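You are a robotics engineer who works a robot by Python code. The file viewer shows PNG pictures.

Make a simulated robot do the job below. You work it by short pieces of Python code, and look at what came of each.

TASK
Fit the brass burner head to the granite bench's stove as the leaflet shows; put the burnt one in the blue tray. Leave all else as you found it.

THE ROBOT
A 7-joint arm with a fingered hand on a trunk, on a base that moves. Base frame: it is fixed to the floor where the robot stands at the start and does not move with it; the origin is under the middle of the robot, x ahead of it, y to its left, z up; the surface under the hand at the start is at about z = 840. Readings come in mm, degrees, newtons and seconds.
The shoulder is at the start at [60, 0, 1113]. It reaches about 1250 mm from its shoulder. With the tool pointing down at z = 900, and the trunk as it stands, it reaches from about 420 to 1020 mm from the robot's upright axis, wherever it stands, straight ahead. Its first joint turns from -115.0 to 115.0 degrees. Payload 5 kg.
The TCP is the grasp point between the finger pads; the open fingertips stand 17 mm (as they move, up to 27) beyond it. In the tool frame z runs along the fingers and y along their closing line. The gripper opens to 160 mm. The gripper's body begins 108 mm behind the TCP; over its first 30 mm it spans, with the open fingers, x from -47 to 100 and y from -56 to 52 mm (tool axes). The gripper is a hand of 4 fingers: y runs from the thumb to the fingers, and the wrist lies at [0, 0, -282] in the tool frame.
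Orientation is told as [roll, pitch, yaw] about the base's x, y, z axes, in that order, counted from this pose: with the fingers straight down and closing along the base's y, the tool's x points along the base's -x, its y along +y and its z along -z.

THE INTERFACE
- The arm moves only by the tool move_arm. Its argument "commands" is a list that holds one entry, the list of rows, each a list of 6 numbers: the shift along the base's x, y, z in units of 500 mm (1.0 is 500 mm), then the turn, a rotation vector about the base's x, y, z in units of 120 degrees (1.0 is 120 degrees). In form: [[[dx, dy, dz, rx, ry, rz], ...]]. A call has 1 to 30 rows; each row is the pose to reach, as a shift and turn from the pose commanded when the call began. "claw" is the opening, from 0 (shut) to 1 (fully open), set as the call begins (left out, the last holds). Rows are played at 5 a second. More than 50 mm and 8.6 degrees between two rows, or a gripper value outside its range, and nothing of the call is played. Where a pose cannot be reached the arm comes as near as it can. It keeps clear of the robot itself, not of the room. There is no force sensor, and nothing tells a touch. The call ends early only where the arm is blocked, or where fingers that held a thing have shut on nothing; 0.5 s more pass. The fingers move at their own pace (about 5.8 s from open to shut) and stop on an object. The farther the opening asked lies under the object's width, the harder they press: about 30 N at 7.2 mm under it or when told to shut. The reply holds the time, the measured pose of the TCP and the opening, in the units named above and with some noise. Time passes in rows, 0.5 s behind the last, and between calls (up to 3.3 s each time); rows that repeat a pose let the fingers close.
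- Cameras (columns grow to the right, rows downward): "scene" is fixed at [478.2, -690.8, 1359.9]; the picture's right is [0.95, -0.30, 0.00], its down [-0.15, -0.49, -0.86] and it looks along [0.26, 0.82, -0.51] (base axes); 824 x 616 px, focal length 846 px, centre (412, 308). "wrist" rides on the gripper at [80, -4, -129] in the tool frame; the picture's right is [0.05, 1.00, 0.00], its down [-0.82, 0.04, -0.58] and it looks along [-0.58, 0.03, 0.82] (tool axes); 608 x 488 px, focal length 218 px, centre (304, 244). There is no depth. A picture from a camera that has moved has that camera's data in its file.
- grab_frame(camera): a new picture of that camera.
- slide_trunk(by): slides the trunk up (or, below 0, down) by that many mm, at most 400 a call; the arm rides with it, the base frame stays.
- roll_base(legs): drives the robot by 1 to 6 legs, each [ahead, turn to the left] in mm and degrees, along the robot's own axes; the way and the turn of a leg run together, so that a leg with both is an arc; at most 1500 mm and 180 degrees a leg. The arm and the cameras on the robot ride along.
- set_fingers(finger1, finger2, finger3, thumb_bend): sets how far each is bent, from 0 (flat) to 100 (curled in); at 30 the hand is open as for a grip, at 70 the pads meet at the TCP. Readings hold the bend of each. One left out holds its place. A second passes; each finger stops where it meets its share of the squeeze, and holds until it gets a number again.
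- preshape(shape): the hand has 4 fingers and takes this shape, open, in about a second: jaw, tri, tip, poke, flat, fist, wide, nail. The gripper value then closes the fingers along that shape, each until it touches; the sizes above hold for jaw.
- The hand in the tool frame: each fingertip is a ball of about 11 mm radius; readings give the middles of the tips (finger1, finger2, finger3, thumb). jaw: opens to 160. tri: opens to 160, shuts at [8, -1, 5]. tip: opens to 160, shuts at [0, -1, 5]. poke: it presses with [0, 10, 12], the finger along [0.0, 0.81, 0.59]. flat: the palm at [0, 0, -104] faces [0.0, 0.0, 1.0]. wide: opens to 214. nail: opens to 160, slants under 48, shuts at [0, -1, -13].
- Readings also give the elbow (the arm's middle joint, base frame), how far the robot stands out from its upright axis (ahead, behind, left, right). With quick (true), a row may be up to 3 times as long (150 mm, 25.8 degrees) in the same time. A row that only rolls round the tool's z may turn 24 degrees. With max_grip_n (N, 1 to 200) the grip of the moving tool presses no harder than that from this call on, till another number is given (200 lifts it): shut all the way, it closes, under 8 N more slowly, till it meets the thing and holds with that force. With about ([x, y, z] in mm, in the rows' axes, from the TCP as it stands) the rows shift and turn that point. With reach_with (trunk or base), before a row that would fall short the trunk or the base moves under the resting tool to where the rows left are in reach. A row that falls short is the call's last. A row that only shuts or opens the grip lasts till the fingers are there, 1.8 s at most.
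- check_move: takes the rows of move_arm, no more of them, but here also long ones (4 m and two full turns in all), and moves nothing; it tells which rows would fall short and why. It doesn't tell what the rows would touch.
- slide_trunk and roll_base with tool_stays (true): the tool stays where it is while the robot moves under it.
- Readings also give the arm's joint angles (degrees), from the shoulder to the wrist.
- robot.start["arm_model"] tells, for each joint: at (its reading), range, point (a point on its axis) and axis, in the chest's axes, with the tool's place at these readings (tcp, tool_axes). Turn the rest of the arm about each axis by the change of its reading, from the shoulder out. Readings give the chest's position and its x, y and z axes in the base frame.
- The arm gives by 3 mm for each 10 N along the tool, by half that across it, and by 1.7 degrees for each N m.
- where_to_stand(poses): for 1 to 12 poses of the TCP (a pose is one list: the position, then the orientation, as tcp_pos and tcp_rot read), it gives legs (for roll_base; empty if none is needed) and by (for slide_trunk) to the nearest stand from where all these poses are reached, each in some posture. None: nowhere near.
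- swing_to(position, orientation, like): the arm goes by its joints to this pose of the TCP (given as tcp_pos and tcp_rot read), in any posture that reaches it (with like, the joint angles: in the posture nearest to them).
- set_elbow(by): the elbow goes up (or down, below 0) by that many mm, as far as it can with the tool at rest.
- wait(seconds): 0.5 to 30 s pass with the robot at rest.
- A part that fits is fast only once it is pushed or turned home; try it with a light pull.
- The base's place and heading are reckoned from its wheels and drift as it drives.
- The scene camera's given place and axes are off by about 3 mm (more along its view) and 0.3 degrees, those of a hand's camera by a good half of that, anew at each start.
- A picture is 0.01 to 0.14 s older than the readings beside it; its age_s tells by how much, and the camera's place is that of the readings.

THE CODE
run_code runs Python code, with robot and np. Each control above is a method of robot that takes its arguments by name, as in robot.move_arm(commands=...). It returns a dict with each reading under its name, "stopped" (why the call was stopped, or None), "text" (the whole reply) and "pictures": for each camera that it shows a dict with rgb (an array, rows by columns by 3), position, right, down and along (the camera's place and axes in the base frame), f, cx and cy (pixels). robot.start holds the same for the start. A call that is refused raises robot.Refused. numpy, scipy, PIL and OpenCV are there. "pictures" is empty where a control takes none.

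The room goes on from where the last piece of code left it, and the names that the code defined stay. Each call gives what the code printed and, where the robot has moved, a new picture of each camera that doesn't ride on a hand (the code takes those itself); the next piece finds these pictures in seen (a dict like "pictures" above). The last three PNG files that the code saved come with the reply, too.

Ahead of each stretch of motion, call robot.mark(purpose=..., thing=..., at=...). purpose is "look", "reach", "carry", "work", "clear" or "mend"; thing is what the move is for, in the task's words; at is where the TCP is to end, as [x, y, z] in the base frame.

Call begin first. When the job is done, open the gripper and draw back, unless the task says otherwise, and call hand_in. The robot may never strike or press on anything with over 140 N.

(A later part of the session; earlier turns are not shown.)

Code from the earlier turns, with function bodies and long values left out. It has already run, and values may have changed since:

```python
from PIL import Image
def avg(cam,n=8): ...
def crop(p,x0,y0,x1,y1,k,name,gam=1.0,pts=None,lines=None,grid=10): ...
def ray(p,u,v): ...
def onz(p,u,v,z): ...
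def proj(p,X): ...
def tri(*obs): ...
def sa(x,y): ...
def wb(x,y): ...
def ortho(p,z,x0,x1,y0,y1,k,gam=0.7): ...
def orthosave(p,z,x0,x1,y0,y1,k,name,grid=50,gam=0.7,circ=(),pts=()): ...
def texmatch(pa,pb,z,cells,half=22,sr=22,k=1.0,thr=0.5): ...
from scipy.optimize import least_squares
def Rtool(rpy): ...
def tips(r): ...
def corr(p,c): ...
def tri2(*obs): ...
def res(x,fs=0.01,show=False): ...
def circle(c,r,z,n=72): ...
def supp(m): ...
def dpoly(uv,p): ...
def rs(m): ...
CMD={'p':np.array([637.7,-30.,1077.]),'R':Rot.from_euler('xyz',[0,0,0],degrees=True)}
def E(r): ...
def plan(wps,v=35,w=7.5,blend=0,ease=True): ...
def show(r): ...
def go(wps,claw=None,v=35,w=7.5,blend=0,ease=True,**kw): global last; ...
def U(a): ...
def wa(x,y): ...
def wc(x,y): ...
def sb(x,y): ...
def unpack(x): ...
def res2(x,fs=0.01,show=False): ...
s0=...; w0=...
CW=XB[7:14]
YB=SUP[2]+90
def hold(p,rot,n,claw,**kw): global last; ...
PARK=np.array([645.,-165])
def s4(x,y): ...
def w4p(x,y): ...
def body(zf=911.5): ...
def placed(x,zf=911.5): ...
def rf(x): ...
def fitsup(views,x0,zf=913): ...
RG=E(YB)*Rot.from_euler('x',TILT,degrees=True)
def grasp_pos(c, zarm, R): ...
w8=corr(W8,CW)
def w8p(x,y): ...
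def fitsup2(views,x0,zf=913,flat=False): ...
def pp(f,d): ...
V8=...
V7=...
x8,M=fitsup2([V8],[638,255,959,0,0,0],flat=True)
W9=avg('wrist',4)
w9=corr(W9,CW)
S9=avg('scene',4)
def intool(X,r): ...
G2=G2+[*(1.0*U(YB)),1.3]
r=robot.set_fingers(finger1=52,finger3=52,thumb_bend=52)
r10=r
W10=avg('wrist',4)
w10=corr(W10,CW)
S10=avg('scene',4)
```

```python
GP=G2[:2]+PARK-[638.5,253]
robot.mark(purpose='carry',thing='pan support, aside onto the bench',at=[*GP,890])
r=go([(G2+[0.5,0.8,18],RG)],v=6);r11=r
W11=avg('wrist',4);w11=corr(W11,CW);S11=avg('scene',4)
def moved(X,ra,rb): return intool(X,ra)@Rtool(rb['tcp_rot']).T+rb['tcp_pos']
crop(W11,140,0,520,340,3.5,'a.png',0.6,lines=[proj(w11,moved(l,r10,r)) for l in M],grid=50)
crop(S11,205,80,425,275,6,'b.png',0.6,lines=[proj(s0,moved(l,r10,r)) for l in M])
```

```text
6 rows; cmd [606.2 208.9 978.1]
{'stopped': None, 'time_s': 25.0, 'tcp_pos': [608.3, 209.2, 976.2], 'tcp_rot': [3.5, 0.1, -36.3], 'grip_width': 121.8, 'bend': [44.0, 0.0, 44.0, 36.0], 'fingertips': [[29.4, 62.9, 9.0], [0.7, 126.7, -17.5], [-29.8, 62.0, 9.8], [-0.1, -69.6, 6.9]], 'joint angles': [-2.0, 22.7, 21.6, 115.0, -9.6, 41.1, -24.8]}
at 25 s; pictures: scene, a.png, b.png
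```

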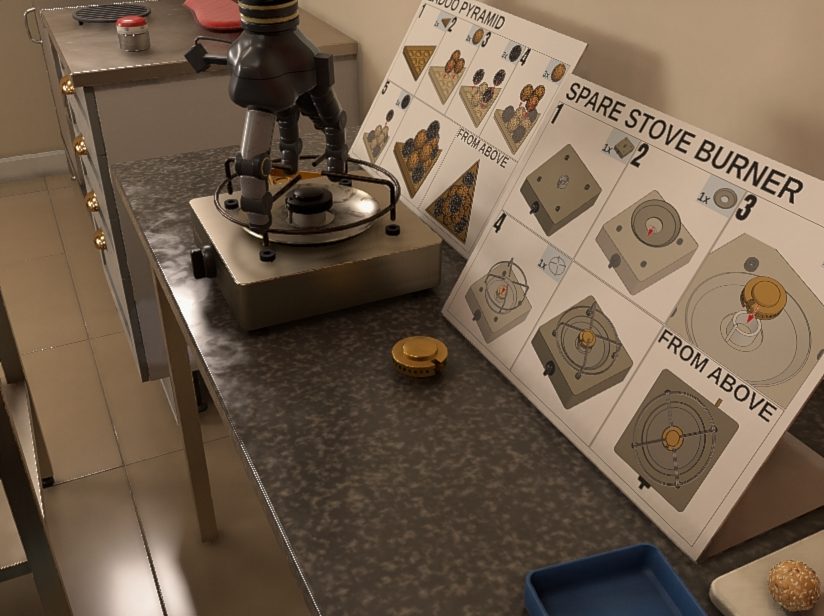

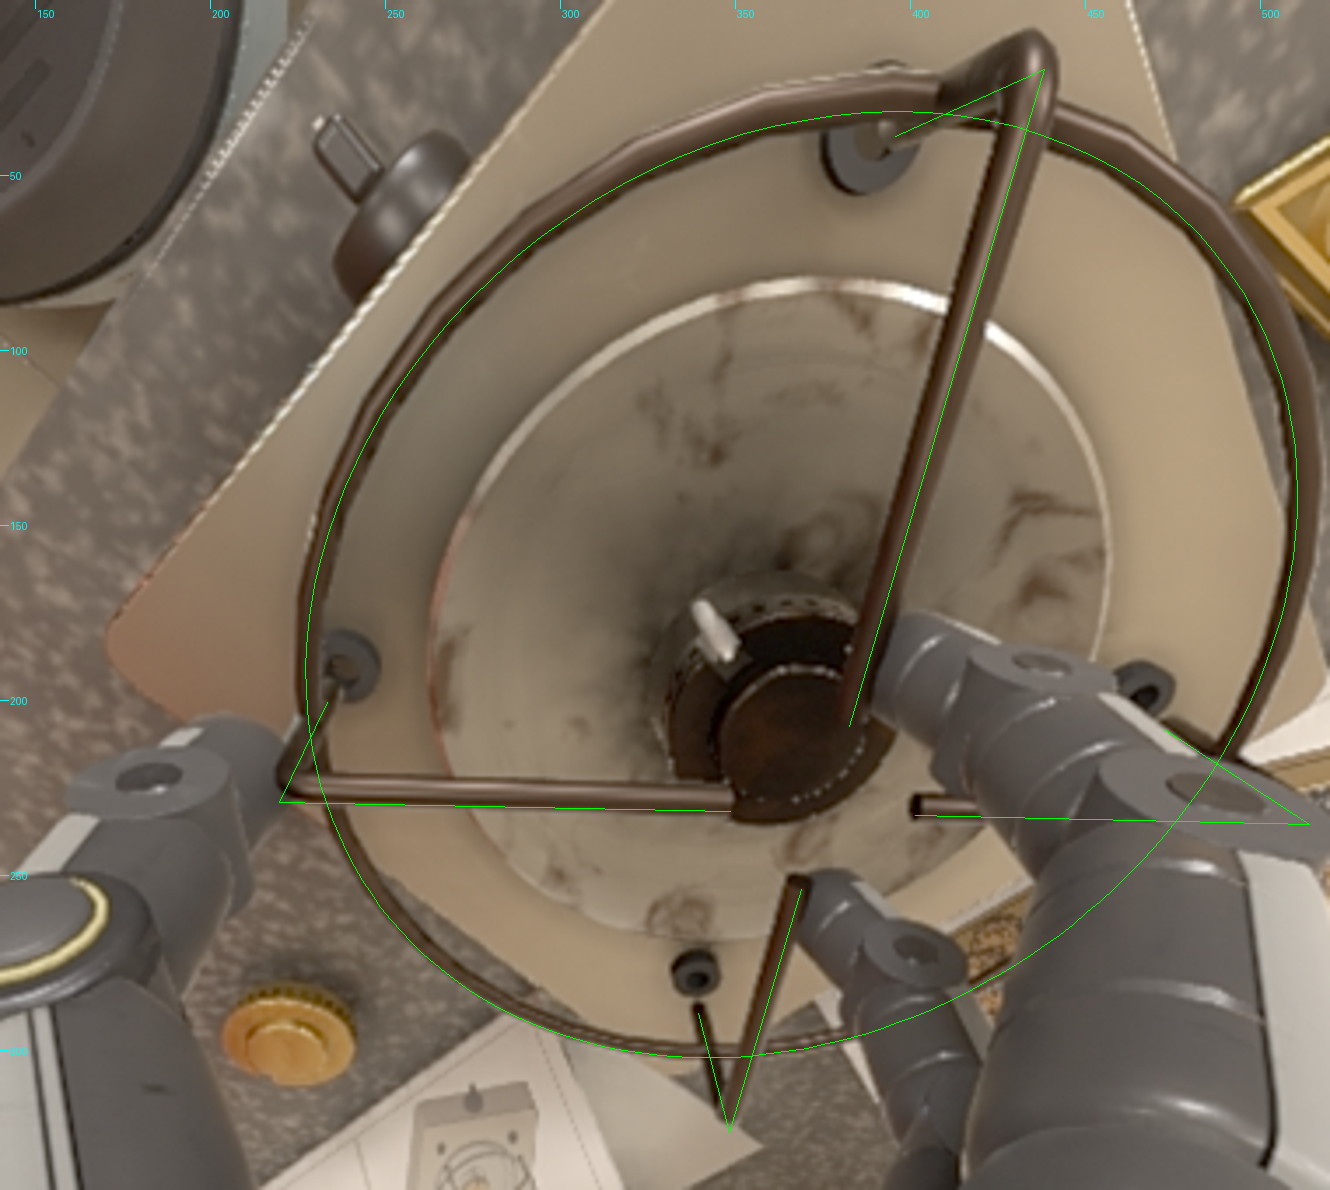

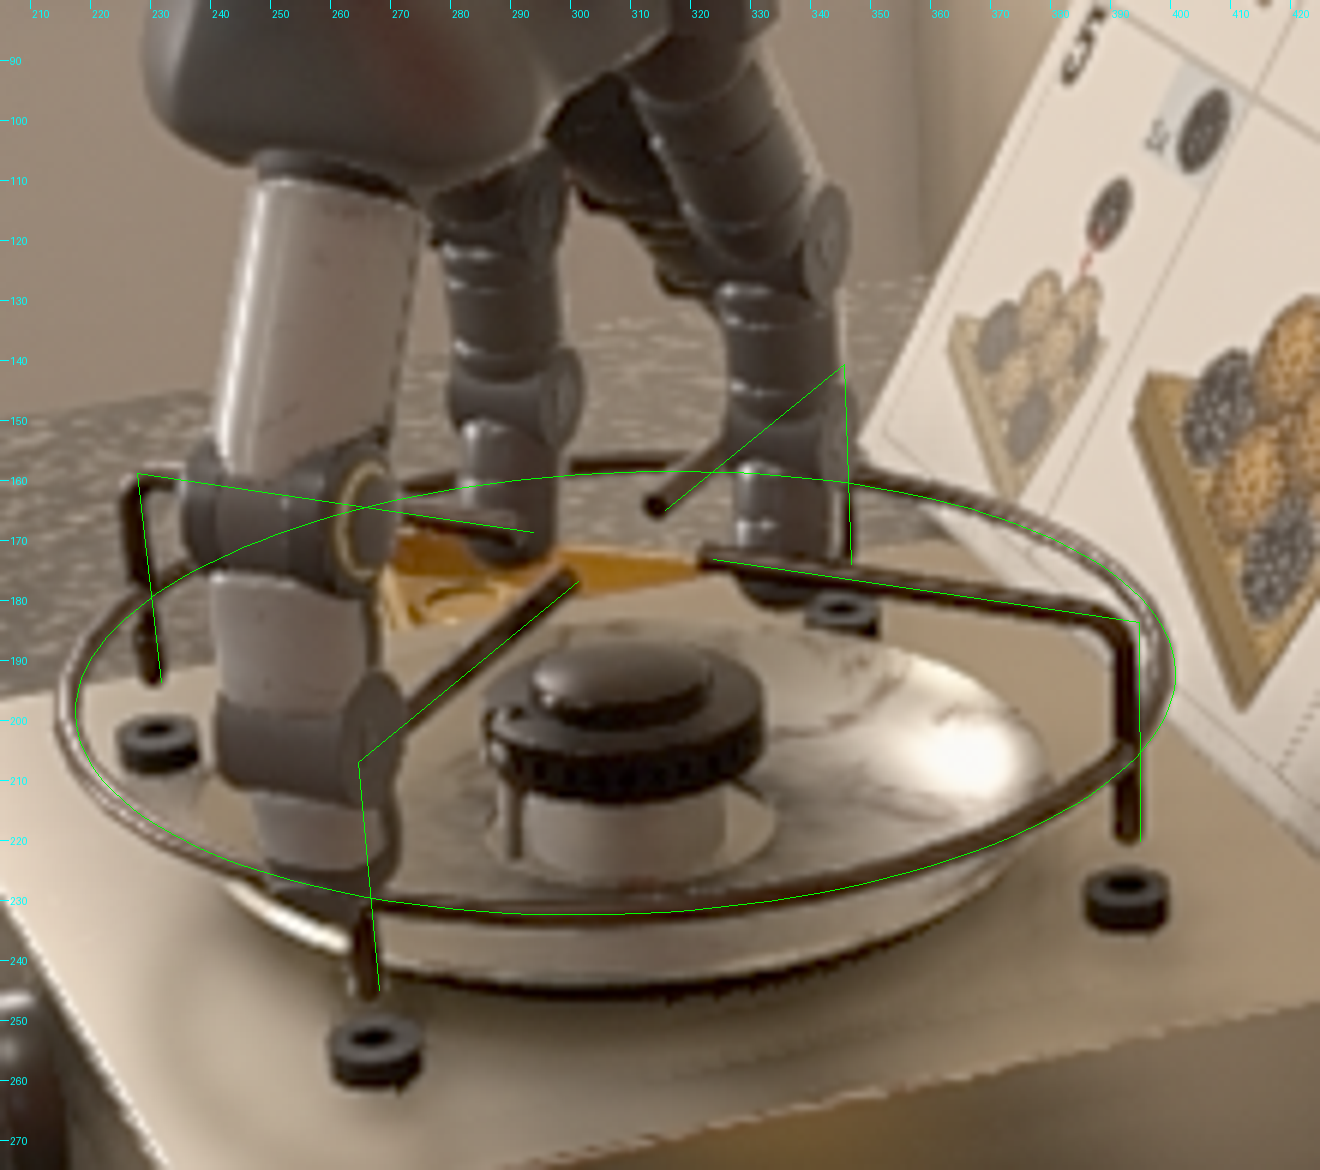

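```python
r=go([((*CMD['p'][:2],1030),RG),((*GP+[0,60],1025),RG),((*GP,960),RG),((*GP,895),RG)],v=26,blend=0.8);r12=r
W12=avg('wrist',4);w12=corr(W12,CW);S12=avg('scene',4)
M12=[moved(l,r10,r) for l in M]
crop(W12,140,0,520,340,3.5,'a.png',0.6,lines=[proj(w12,l) for l in M12],grid=50)
crop(S12,260,330,560,570,4.5,'b.png',0.6,lines=[proj(s0,l) for l in M12],grid=50)
print([m[0].round(1) for m in M12[1:]])
```

```text
24 rows; cmd [ 612.2 -209.9  895. ]
{'stopped': None, 'time_s': 30.3, 'tcp_pos': [612.7, -211.9, 894.2], 'tcp_rot': [3.5, 0.2, -36.3], 'grip_width': 121.8, 'bend': [44.0, 0.0, 44.0, 36.0], 'fingertips': [[29.4, 62.9, 9.0], [0.7, 126.7, -17.5], [-29.8, 62.0, 9.8], [-0.1, -69.6, 6.9]], 'joint angles': [33.2, 30.3, 13.1, 114.9, -5.5, 34.7, -71.1]}
[array([ 578.3, -257.5,  847.2]), array([ 555.9, -103.4,  848.1]), array([710. , -81. , 847.5]), array([ 732.4, -235.1,  846.6])]
at 30 s; pictures: scene, a.png, b.png
```

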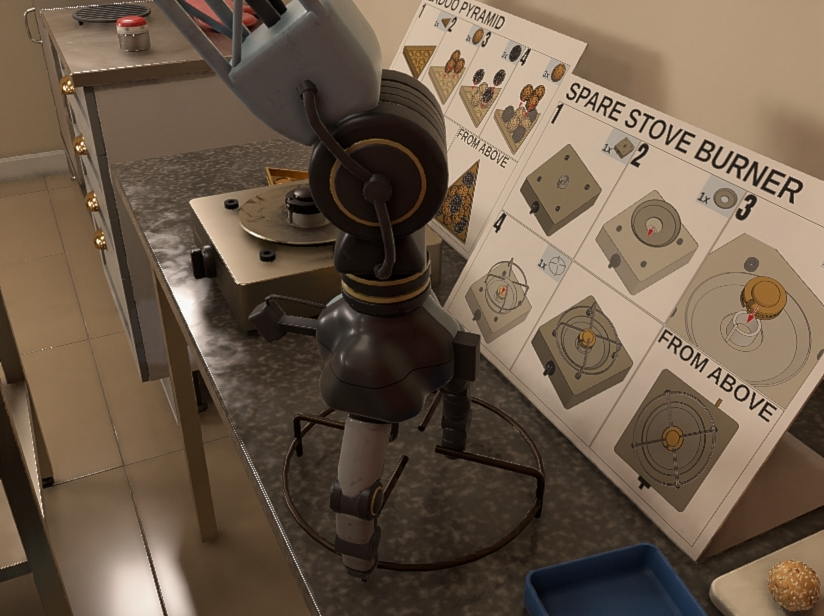

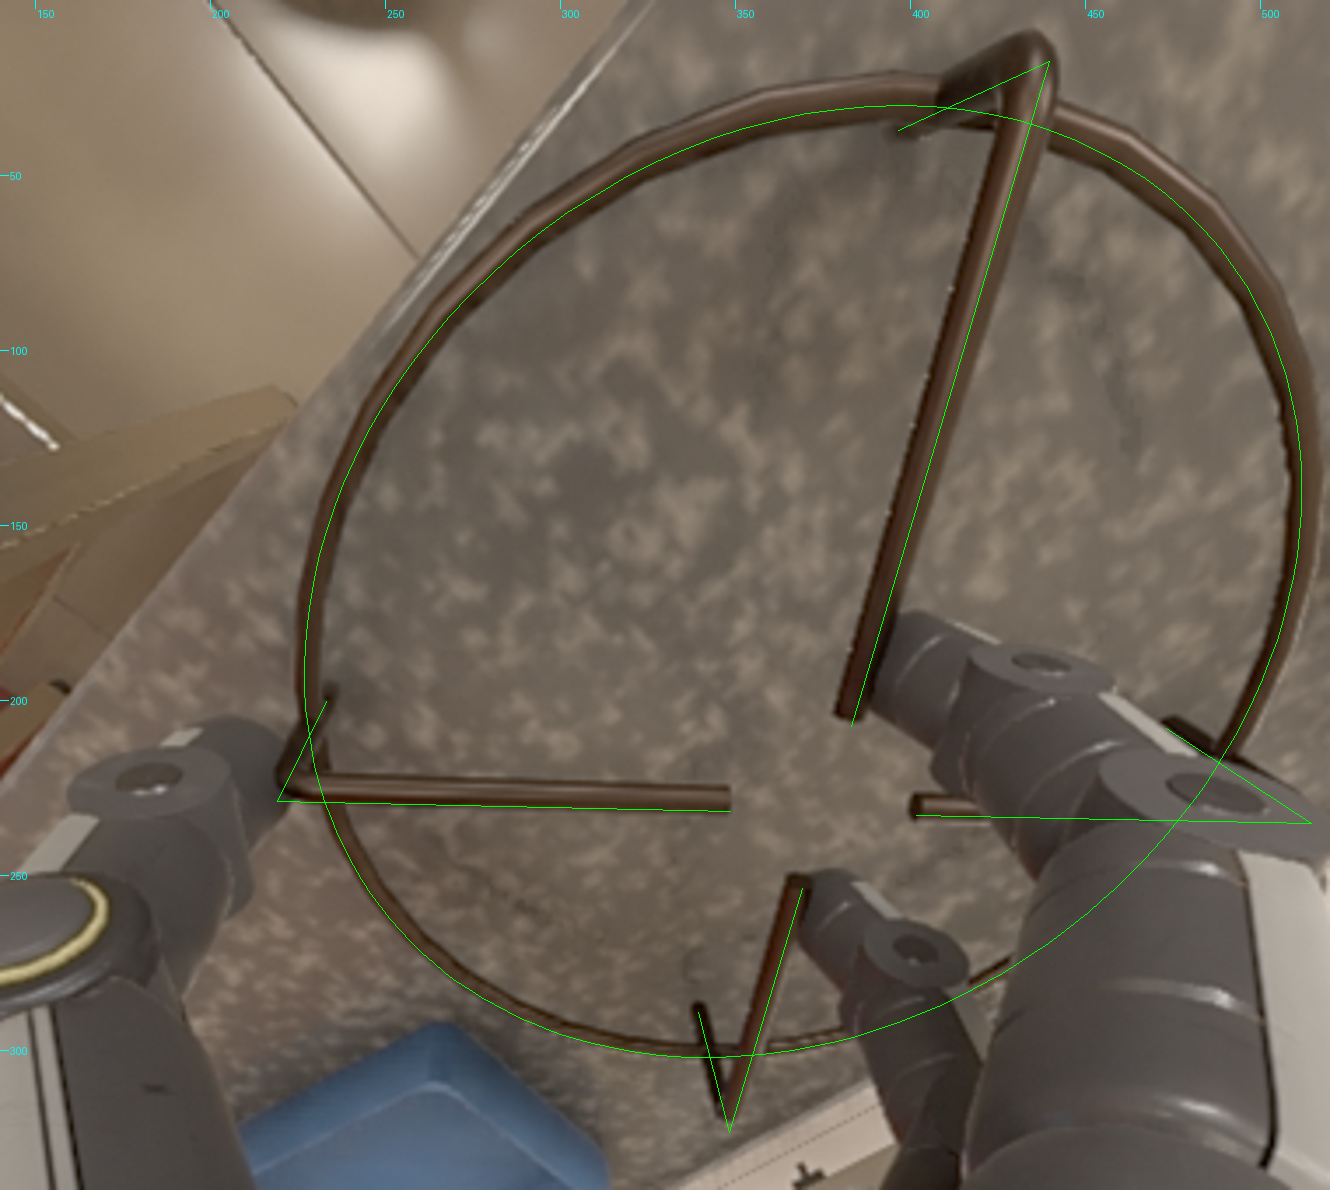

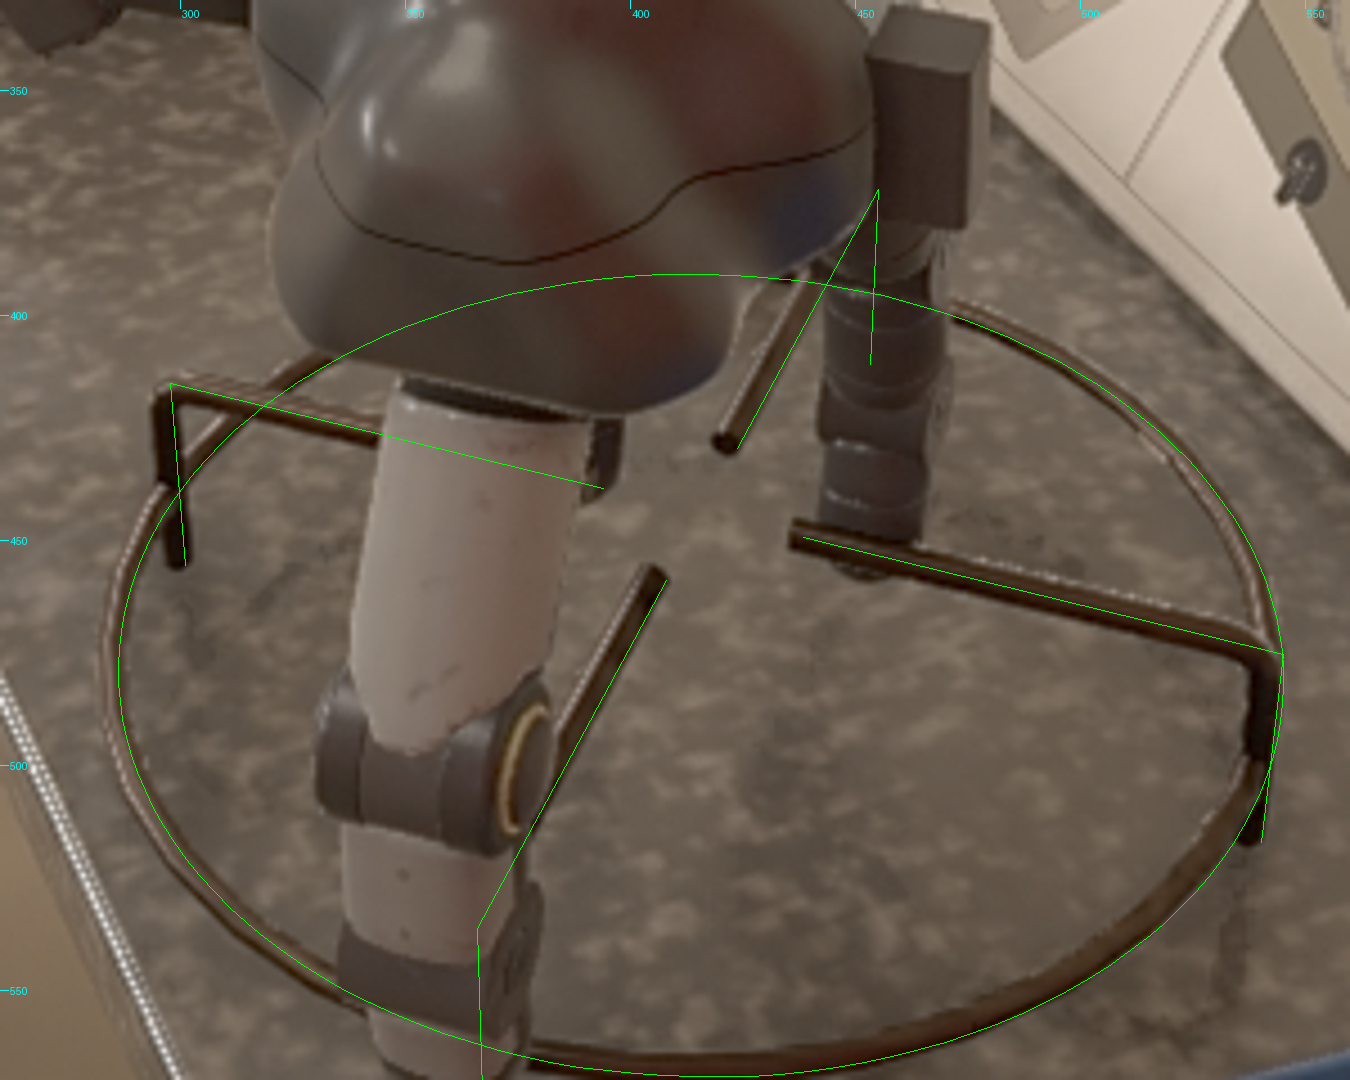

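```python
r=go([((*GP,890),RG)],v=3,ease=False)
robot.mark(purpose='clear',thing='pan support',at=[*GP,935])
r=robot.set_fingers(finger1=36,finger3=36,thumb_bend=31);show(r);r13=r
W13=avg('wrist',4);w13=corr(W13,CW)
r=go([((*GP,935),RG)],v=23,ease=False)
YH=-25.;CH=np.array([638.,254.])
robot.mark(purpose='reach',thing='burnt burner head',at=[*CH,943])
r=go([((618,-120,1010),YB),((634,200,1010),YH),((*CH,985),YH)],claw=0.52,v=35,blend=1.2);r14=r
W14=avg('wrist',4);w14=corr(W14,CW);S14=avg('scene',4)
cs=[circle(CH,29,943.5),circle(CH,29,932),circle(CH,17.5,948)]
crop(W14,230,140,380,290,8,'a.png',0.5,lines=[proj(w14,l) for l in cs])
crop(S14,260,160,360,240,12,'b.png',0.5,lines=[proj(s0,l) for l in cs])
```

```text
2 rows; cmd [ 612.2 -209.9  890. ]
{'stopped': None, 'time_s': 31.0, 'tcp_pos': [613.6, -209.3, 890.1], 'tcp_rot': [3.4, 0.0, -36.4], 'grip_width': 121.8, 'bend': [44.0, 0.0, 44.0, 36.0], 'fingertips': [[29.4, 62.9, 9.0], [0.7, 126.7, -17.5], [-29.8, 62.0, 9.8], [-0.1, -69.6, 6.9]], 'joint angles': [32.8, 30.7, 12.9, 114.9, -5.7, 34.3, -70.8]}
{'stopped': None, 'time_s': 32.3, 'tcp_pos': [612.3, -209.5, 888.4], 'tcp_rot': [3.9, -0.1, -36.3], 'grip_width': 152.5, 'bend': [37.0, 0.0, 36.0, 31.0], 'fingertips': [[29.9, 76.7, 7.9], [0.7, 126.7, -17.5], [-30.1, 78.3, 7.8], [-0.4, -88.0, 6.7]], 'joint angles': [33.3, 30.8, 13.2, 114.9, -5.3, 34.1, -71.3]}
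2 rows; cmd [ 612.2 -209.9  935. ]
{'stopped': None, 'time_s': 33.2, 'tcp_pos': [613.2, -210.0, 933.1], 'tcp_rot': [3.9, -0.1, -36.3], 'grip_width': 156.4, 'bend': [36.0, 0.0, 36.0, 30.0], 'fingertips': [[29.9, 77.9, 6.1], [-0.1, 126.1, -16.3], [-30.1, 78.3, 7.8], [-0.5, -89.7, 3.8]], 'joint angles': [34.2, 26.9, 14.2, 114.2, -4.2, 38.7, -72.0]}
17 rows; cmd [638. 254. 985.]
{'stopped': None, 'time_s': 37.0, 'tcp_pos': [637.7, 252.9, 985.0], 'tcp_rot': [-0.1, -0.1, -24.9], 'grip_width': 83.7, 'bend': [49.0, 49.0, 49.0, 49.0], 'fingertips': [[29.8, 52.5, 5.7], [0.1, 51.7, 5.4], [-29.9, 52.0, 6.3], [0.2, -55.0, 4.4]], 'joint angles': [-7.0, 27.7, 21.4, 105.8, -13.2, 48.9, -30.2]}
at 37 s; pictures: scene, a.png, b.png
```

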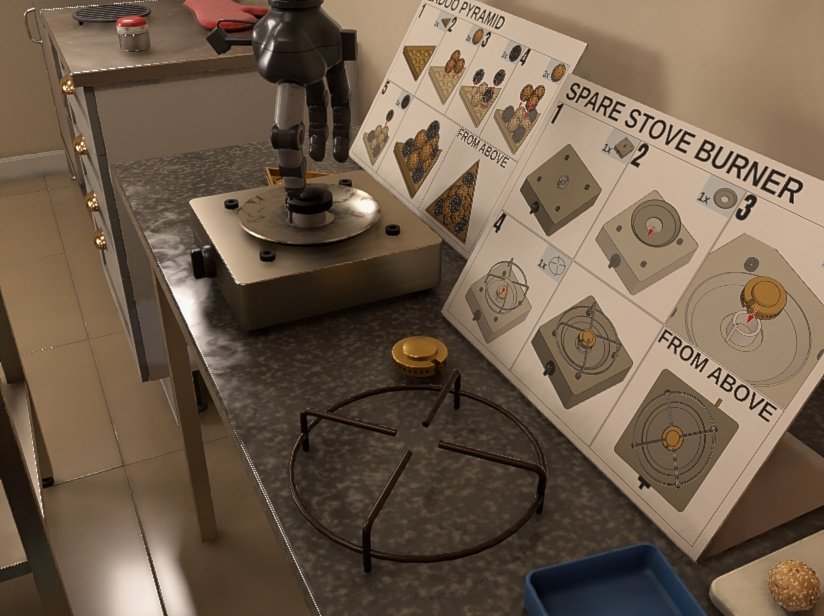

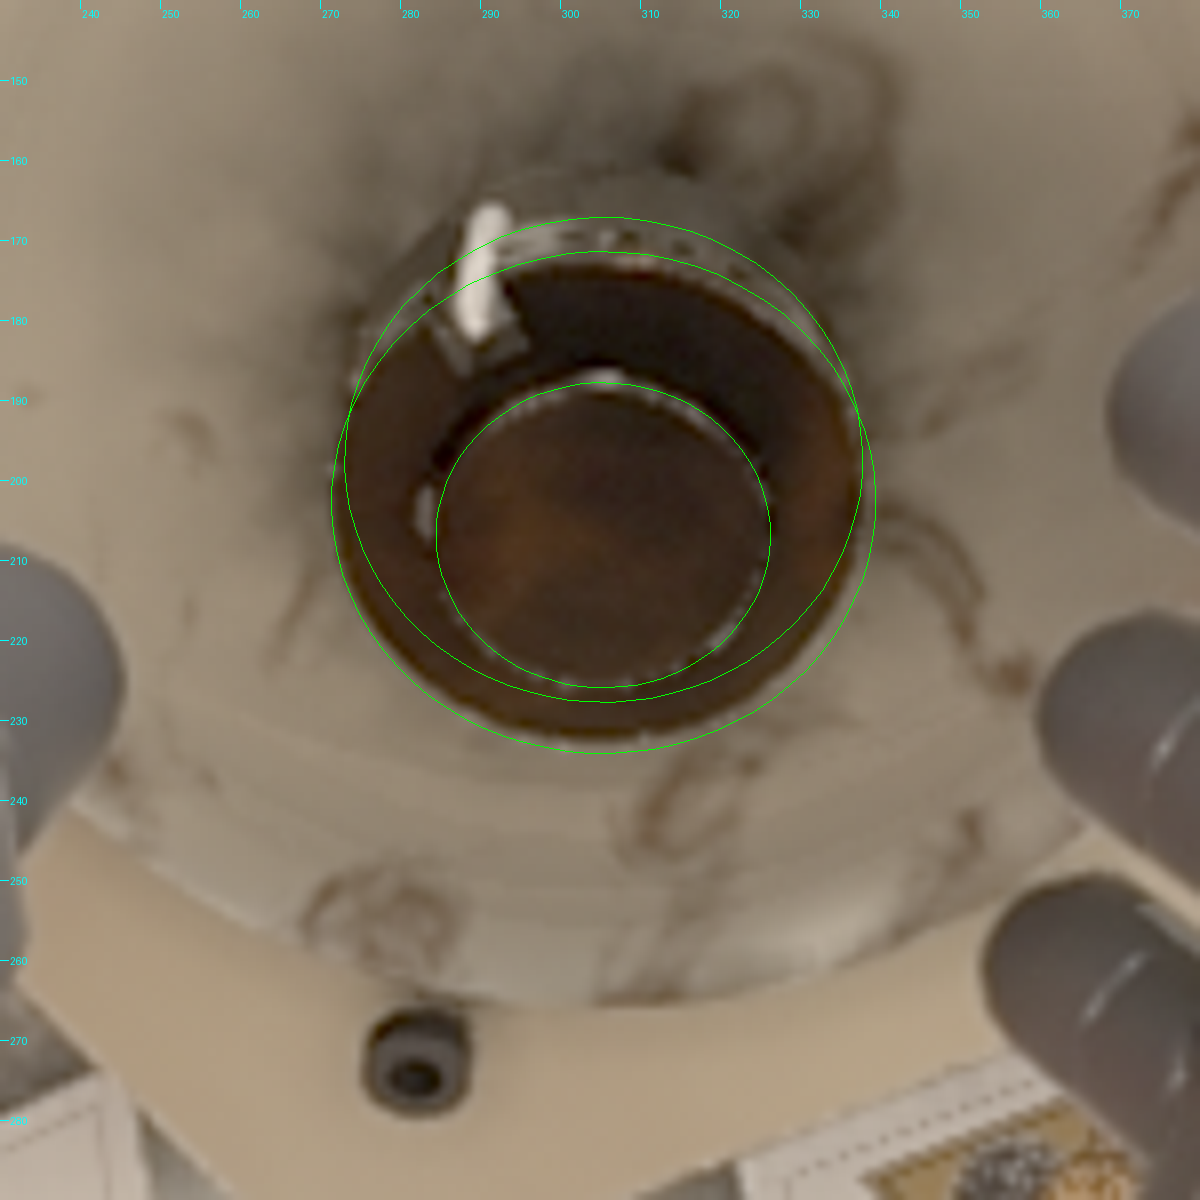

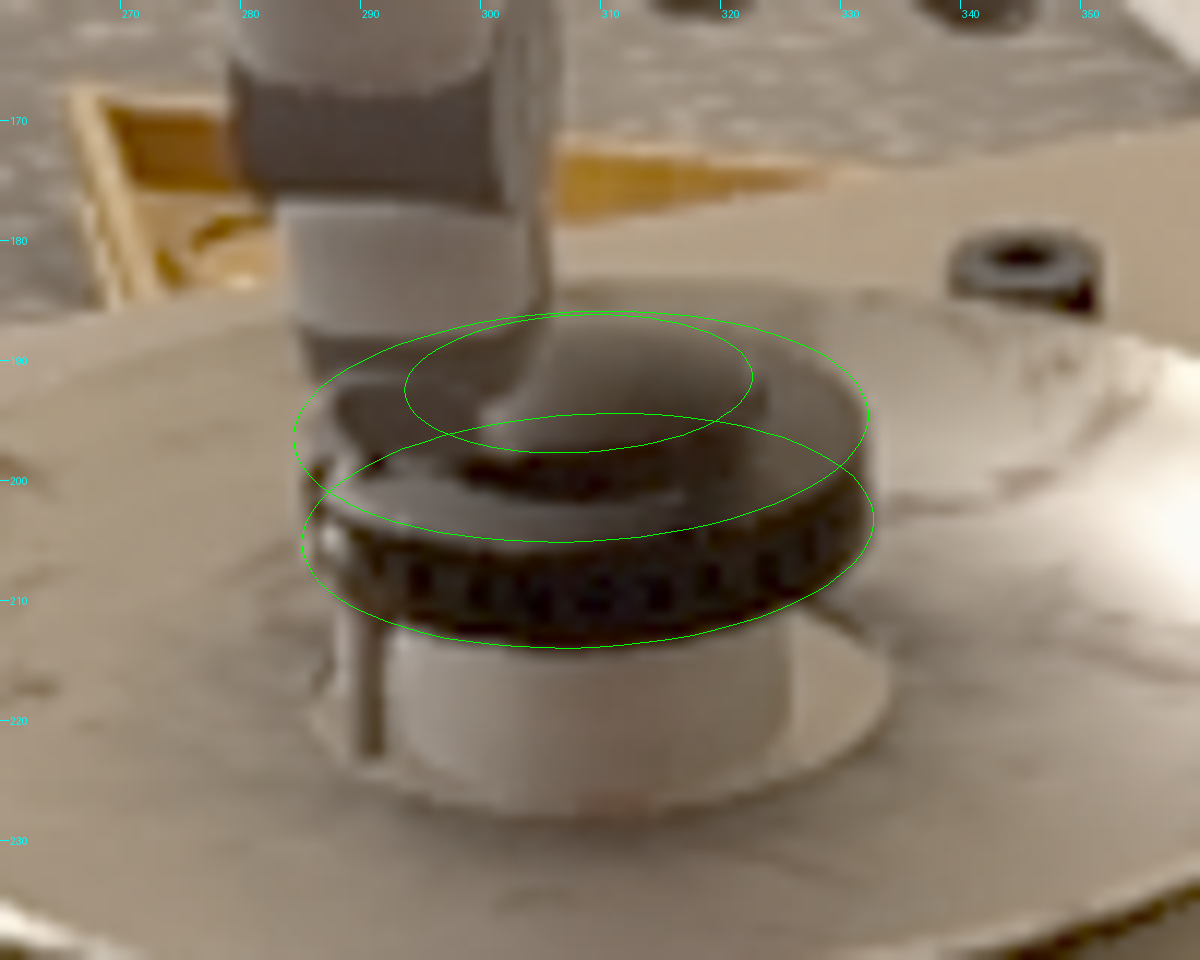

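```python
gh=CH+0.7*U(YH+90)
r=go([((*gh,943.5),YH)],claw=0.44,v=12)
r=hold((*gh,943.5),YH,7,0.0,max_grip_n=20);r15=r
W15=avg('wrist',4);w15=corr(W15,CW);S15=avg('scene',4)
crop(W15,210,140,400,310,6,'a.png',0.5,lines=[proj(w15,l) for l in cs])
tt=[tri((s0,500+a/3.5,510+b/3.5),(w0,30+c/6,150+d/6)) for a,b,c,d in [(103,222,578,183)]];print(tt)
ZT=tt[0][0][2]
a=orthosave(w0,ZT,660,830,-460,-270,4,None,grid=20);b=orthosave(s0,ZT,660,830,-460,-270,4,None,grid=20)
Image.fromarray(np.hstack([np.array(a),np.array(b)])).save('b.png')
```

```text
6 rows; cmd [638.3 254.6 943.5]
{'stopped': None, 'time_s': 38.5, 'tcp_pos': [640.4, 254.7, 942.1], 'tcp_rot': [0.0, -0.1, -24.9], 'grip_width': 69.8, 'bend': [53.0, 53.0, 52.0, 53.0], 'fingertips': [[30.1, 45.5, 5.8], [0.3, 45.2, 5.6], [-29.9, 45.6, 6.7], [0.6, -47.5, 4.6]], 'joint angles': [-7.9, 30.9, 20.3, 106.8, -14.8, 44.7, -29.0]}
{'stopped': None, 'time_s': 42.1, 'tcp_pos': [640.2, 254.6, 942.0], 'tcp_rot': [0.0, -0.1, -24.9], 'grip_width': 42.5, 'bend': [64.0, 57.0, 67.0, 56.0], 'fingertips': [[30.1, 21.0, 5.7], [0.3, 36.4, 6.1], [-29.5, 16.9, 6.6], [0.0, -39.0, 4.1]], 'joint angles': [-7.9, 30.9, 20.3, 106.9, -14.8, 44.7, -29.0]}
[(array([ 688.9, -306.7,  870.9]), [array([-0.3,  0.2]), array([0. , 0.2])])]
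at 42 s; pictures: scene, a.png, b.png
```

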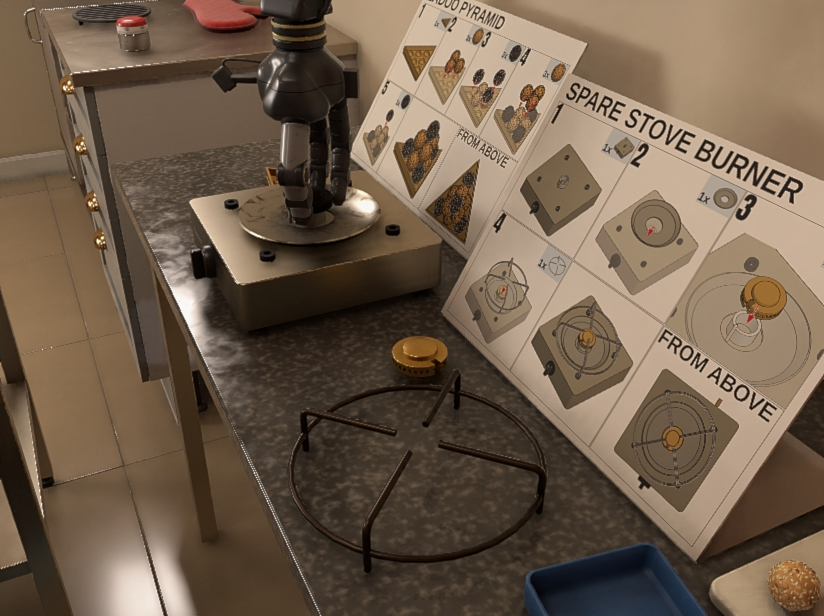

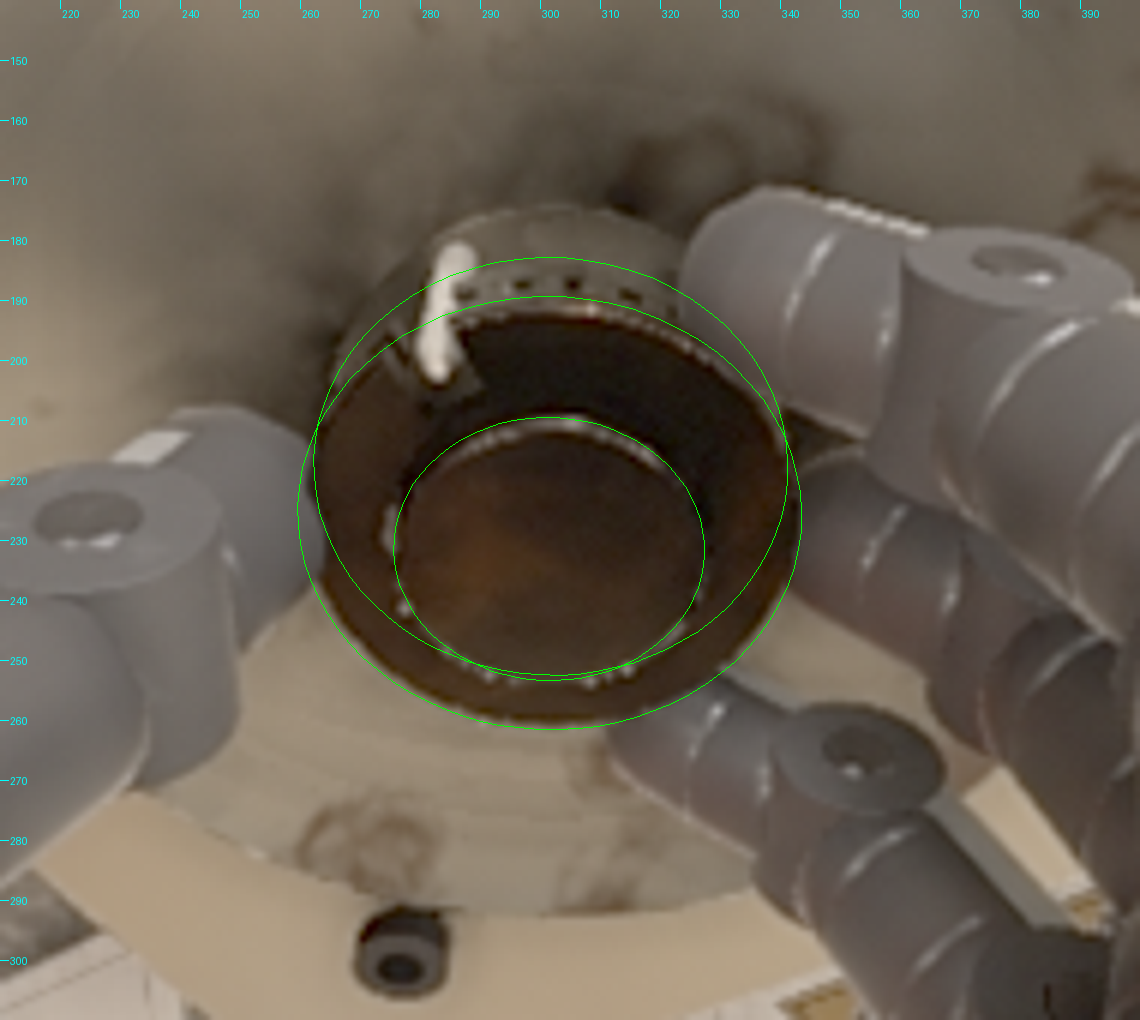

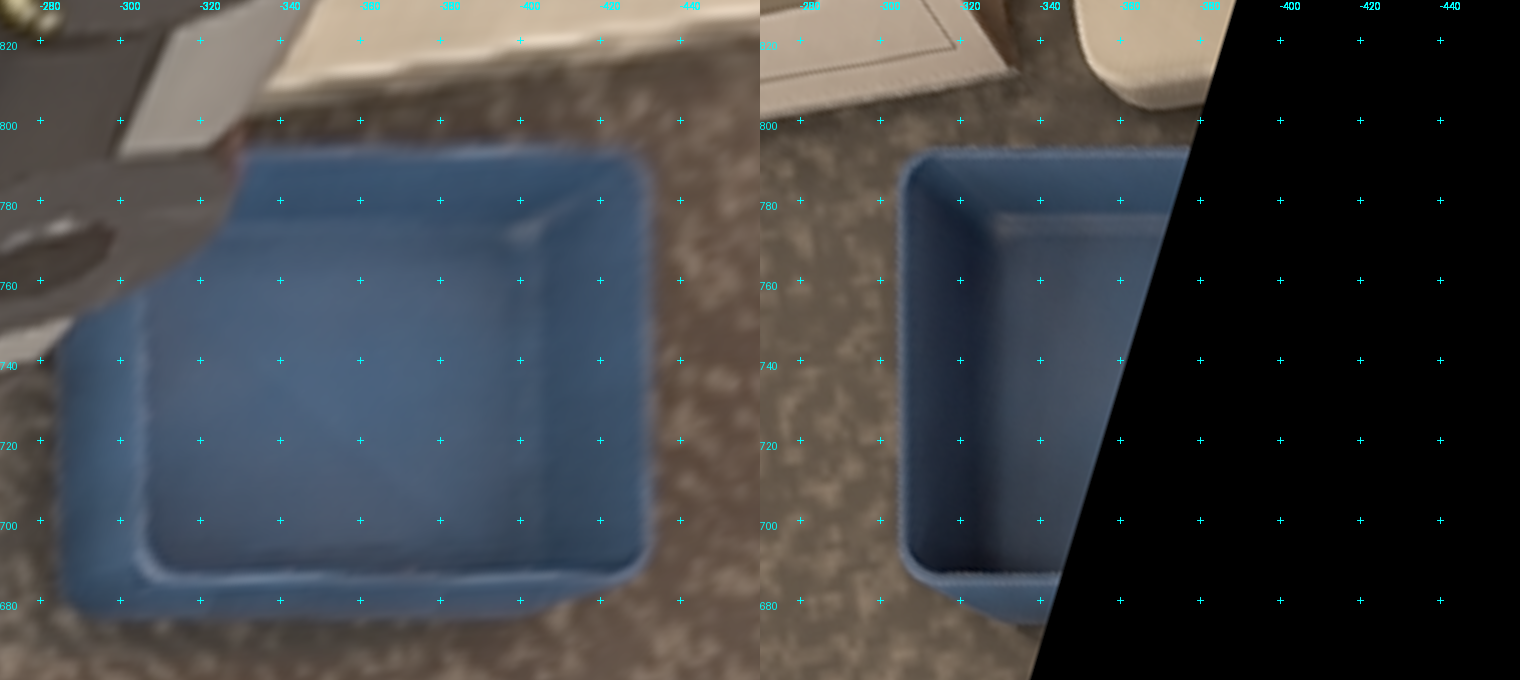

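```python
TR=np.array([732.5,-365.5])
robot.mark(purpose='carry',thing='burnt burner head, to the blue tray',at=[*TR,868.5])
r=go([((*(gh+[0.8,0]),985),YH)],v=9);r16=r
W16=avg('wrist',4);w16=corr(W16,CW);S16=avg('scene',4)
crop(W16,210,140,400,310,6,'a.png',0.5)
crop(S16,260,140,370,240,11,'b.png',0.5)
```

```text
7 rows; cmd [639.1 254.6 985. ]
{'stopped': None, 'time_s': 44.0, 'tcp_pos': [639.2, 255.2, 983.6], 'tcp_rot': [0.0, -0.1, -24.9], 'grip_width': 42.5, 'bend': [64.0, 57.0, 67.0, 56.0], 'fingertips': [[30.1, 21.0, 5.7], [0.3, 36.4, 6.1], [-29.5, 16.9, 6.6], [0.0, -39.0, 4.1]], 'joint angles': [-7.1, 27.9, 21.3, 105.4, -13.2, 49.0, -30.2]}
at 44 s; pictures: scene, a.png, b.png
```

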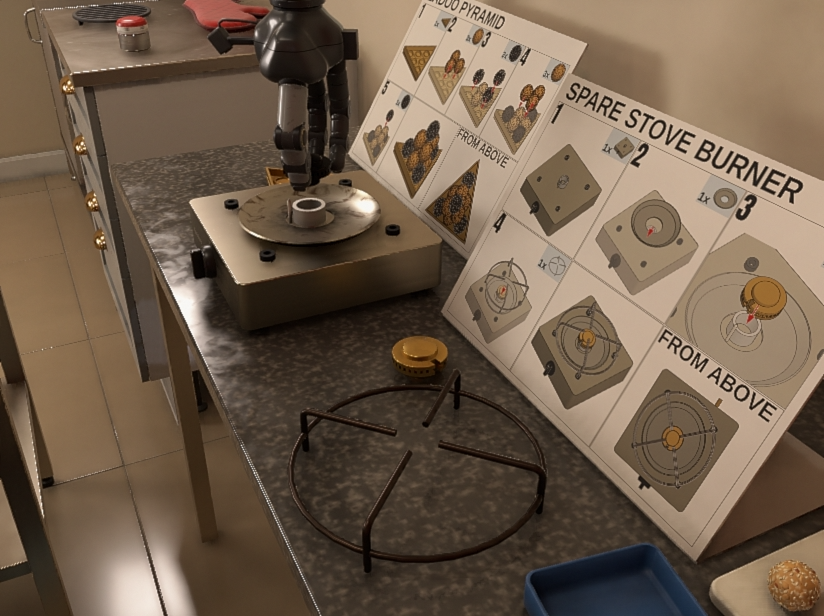

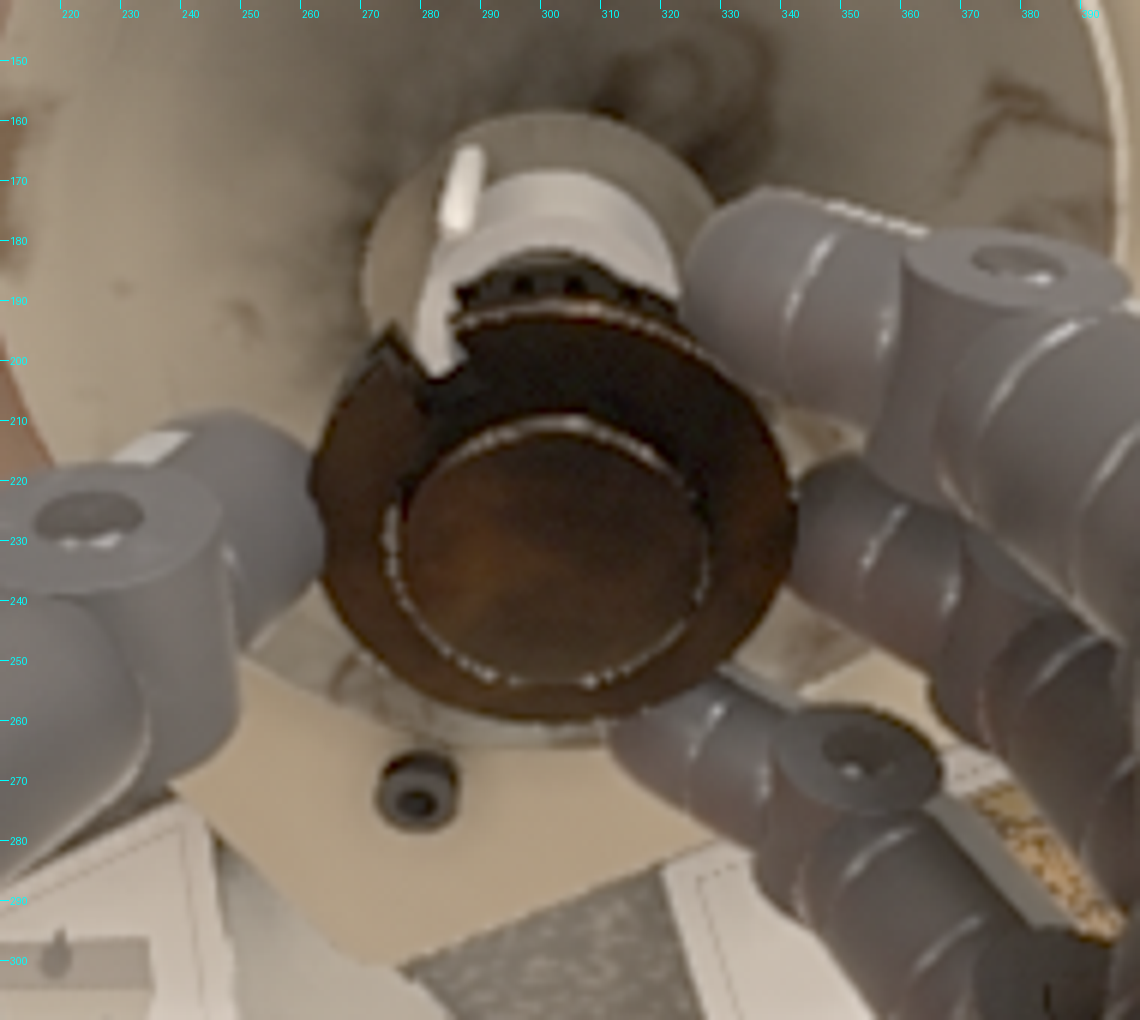

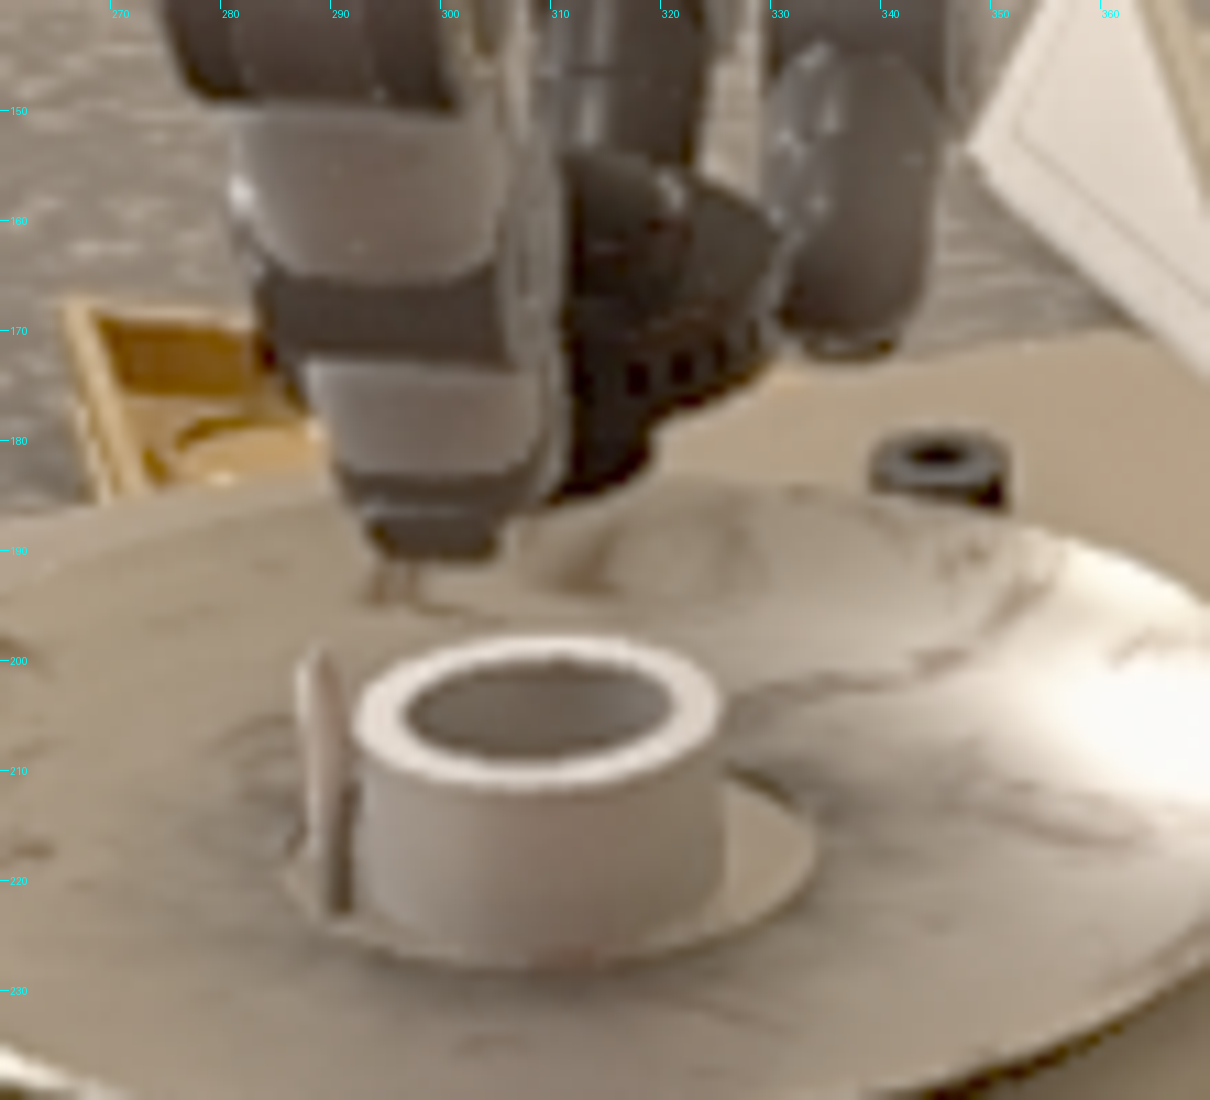

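```python
r=go([((700,-300,965),-30),((*TR,945),-30),((*TR,903),-30)],v=36,blend=0.8);r17=r
W17=avg('wrist',4);w17=corr(W17,CW)
rect=np.array([[687,-307,871],[790,-307,871],[790,-430,871],[687,-430,871],[687,-307,871.]])
crop(W17,130,60,480,360,3.5,'a.png',0.6,lines=[proj(w17,rect)],grid=50)
print(tips(r).round(1))
```

```text
21 rows; cmd [ 732.5 -365.5  903. ]
{'stopped': None, 'time_s': 48.8, 'tcp_pos': [734.0, -365.3, 901.7], 'tcp_rot': [0.0, 0.0, -30.1], 'grip_width': 42.6, 'bend': [64.0, 58.0, 67.0, 56.0], 'fingertips': [[30.1, 21.0, 5.7], [0.3, 36.4, 6.1], [-29.5, 16.9, 6.6], [0.0, -39.0, 4.1]], 'joint angles': [37.3, 45.2, 13.7, 84.5, -12.2, 51.7, -79.9]}
[[ 718.5 -332.   896. ]
 [ 752.  -333.7  895.6]
 [ 768.  -365.5  895.1]
 [ 714.4 -399.   897.6]]
at 49 s; pictures: scene, a.png
```

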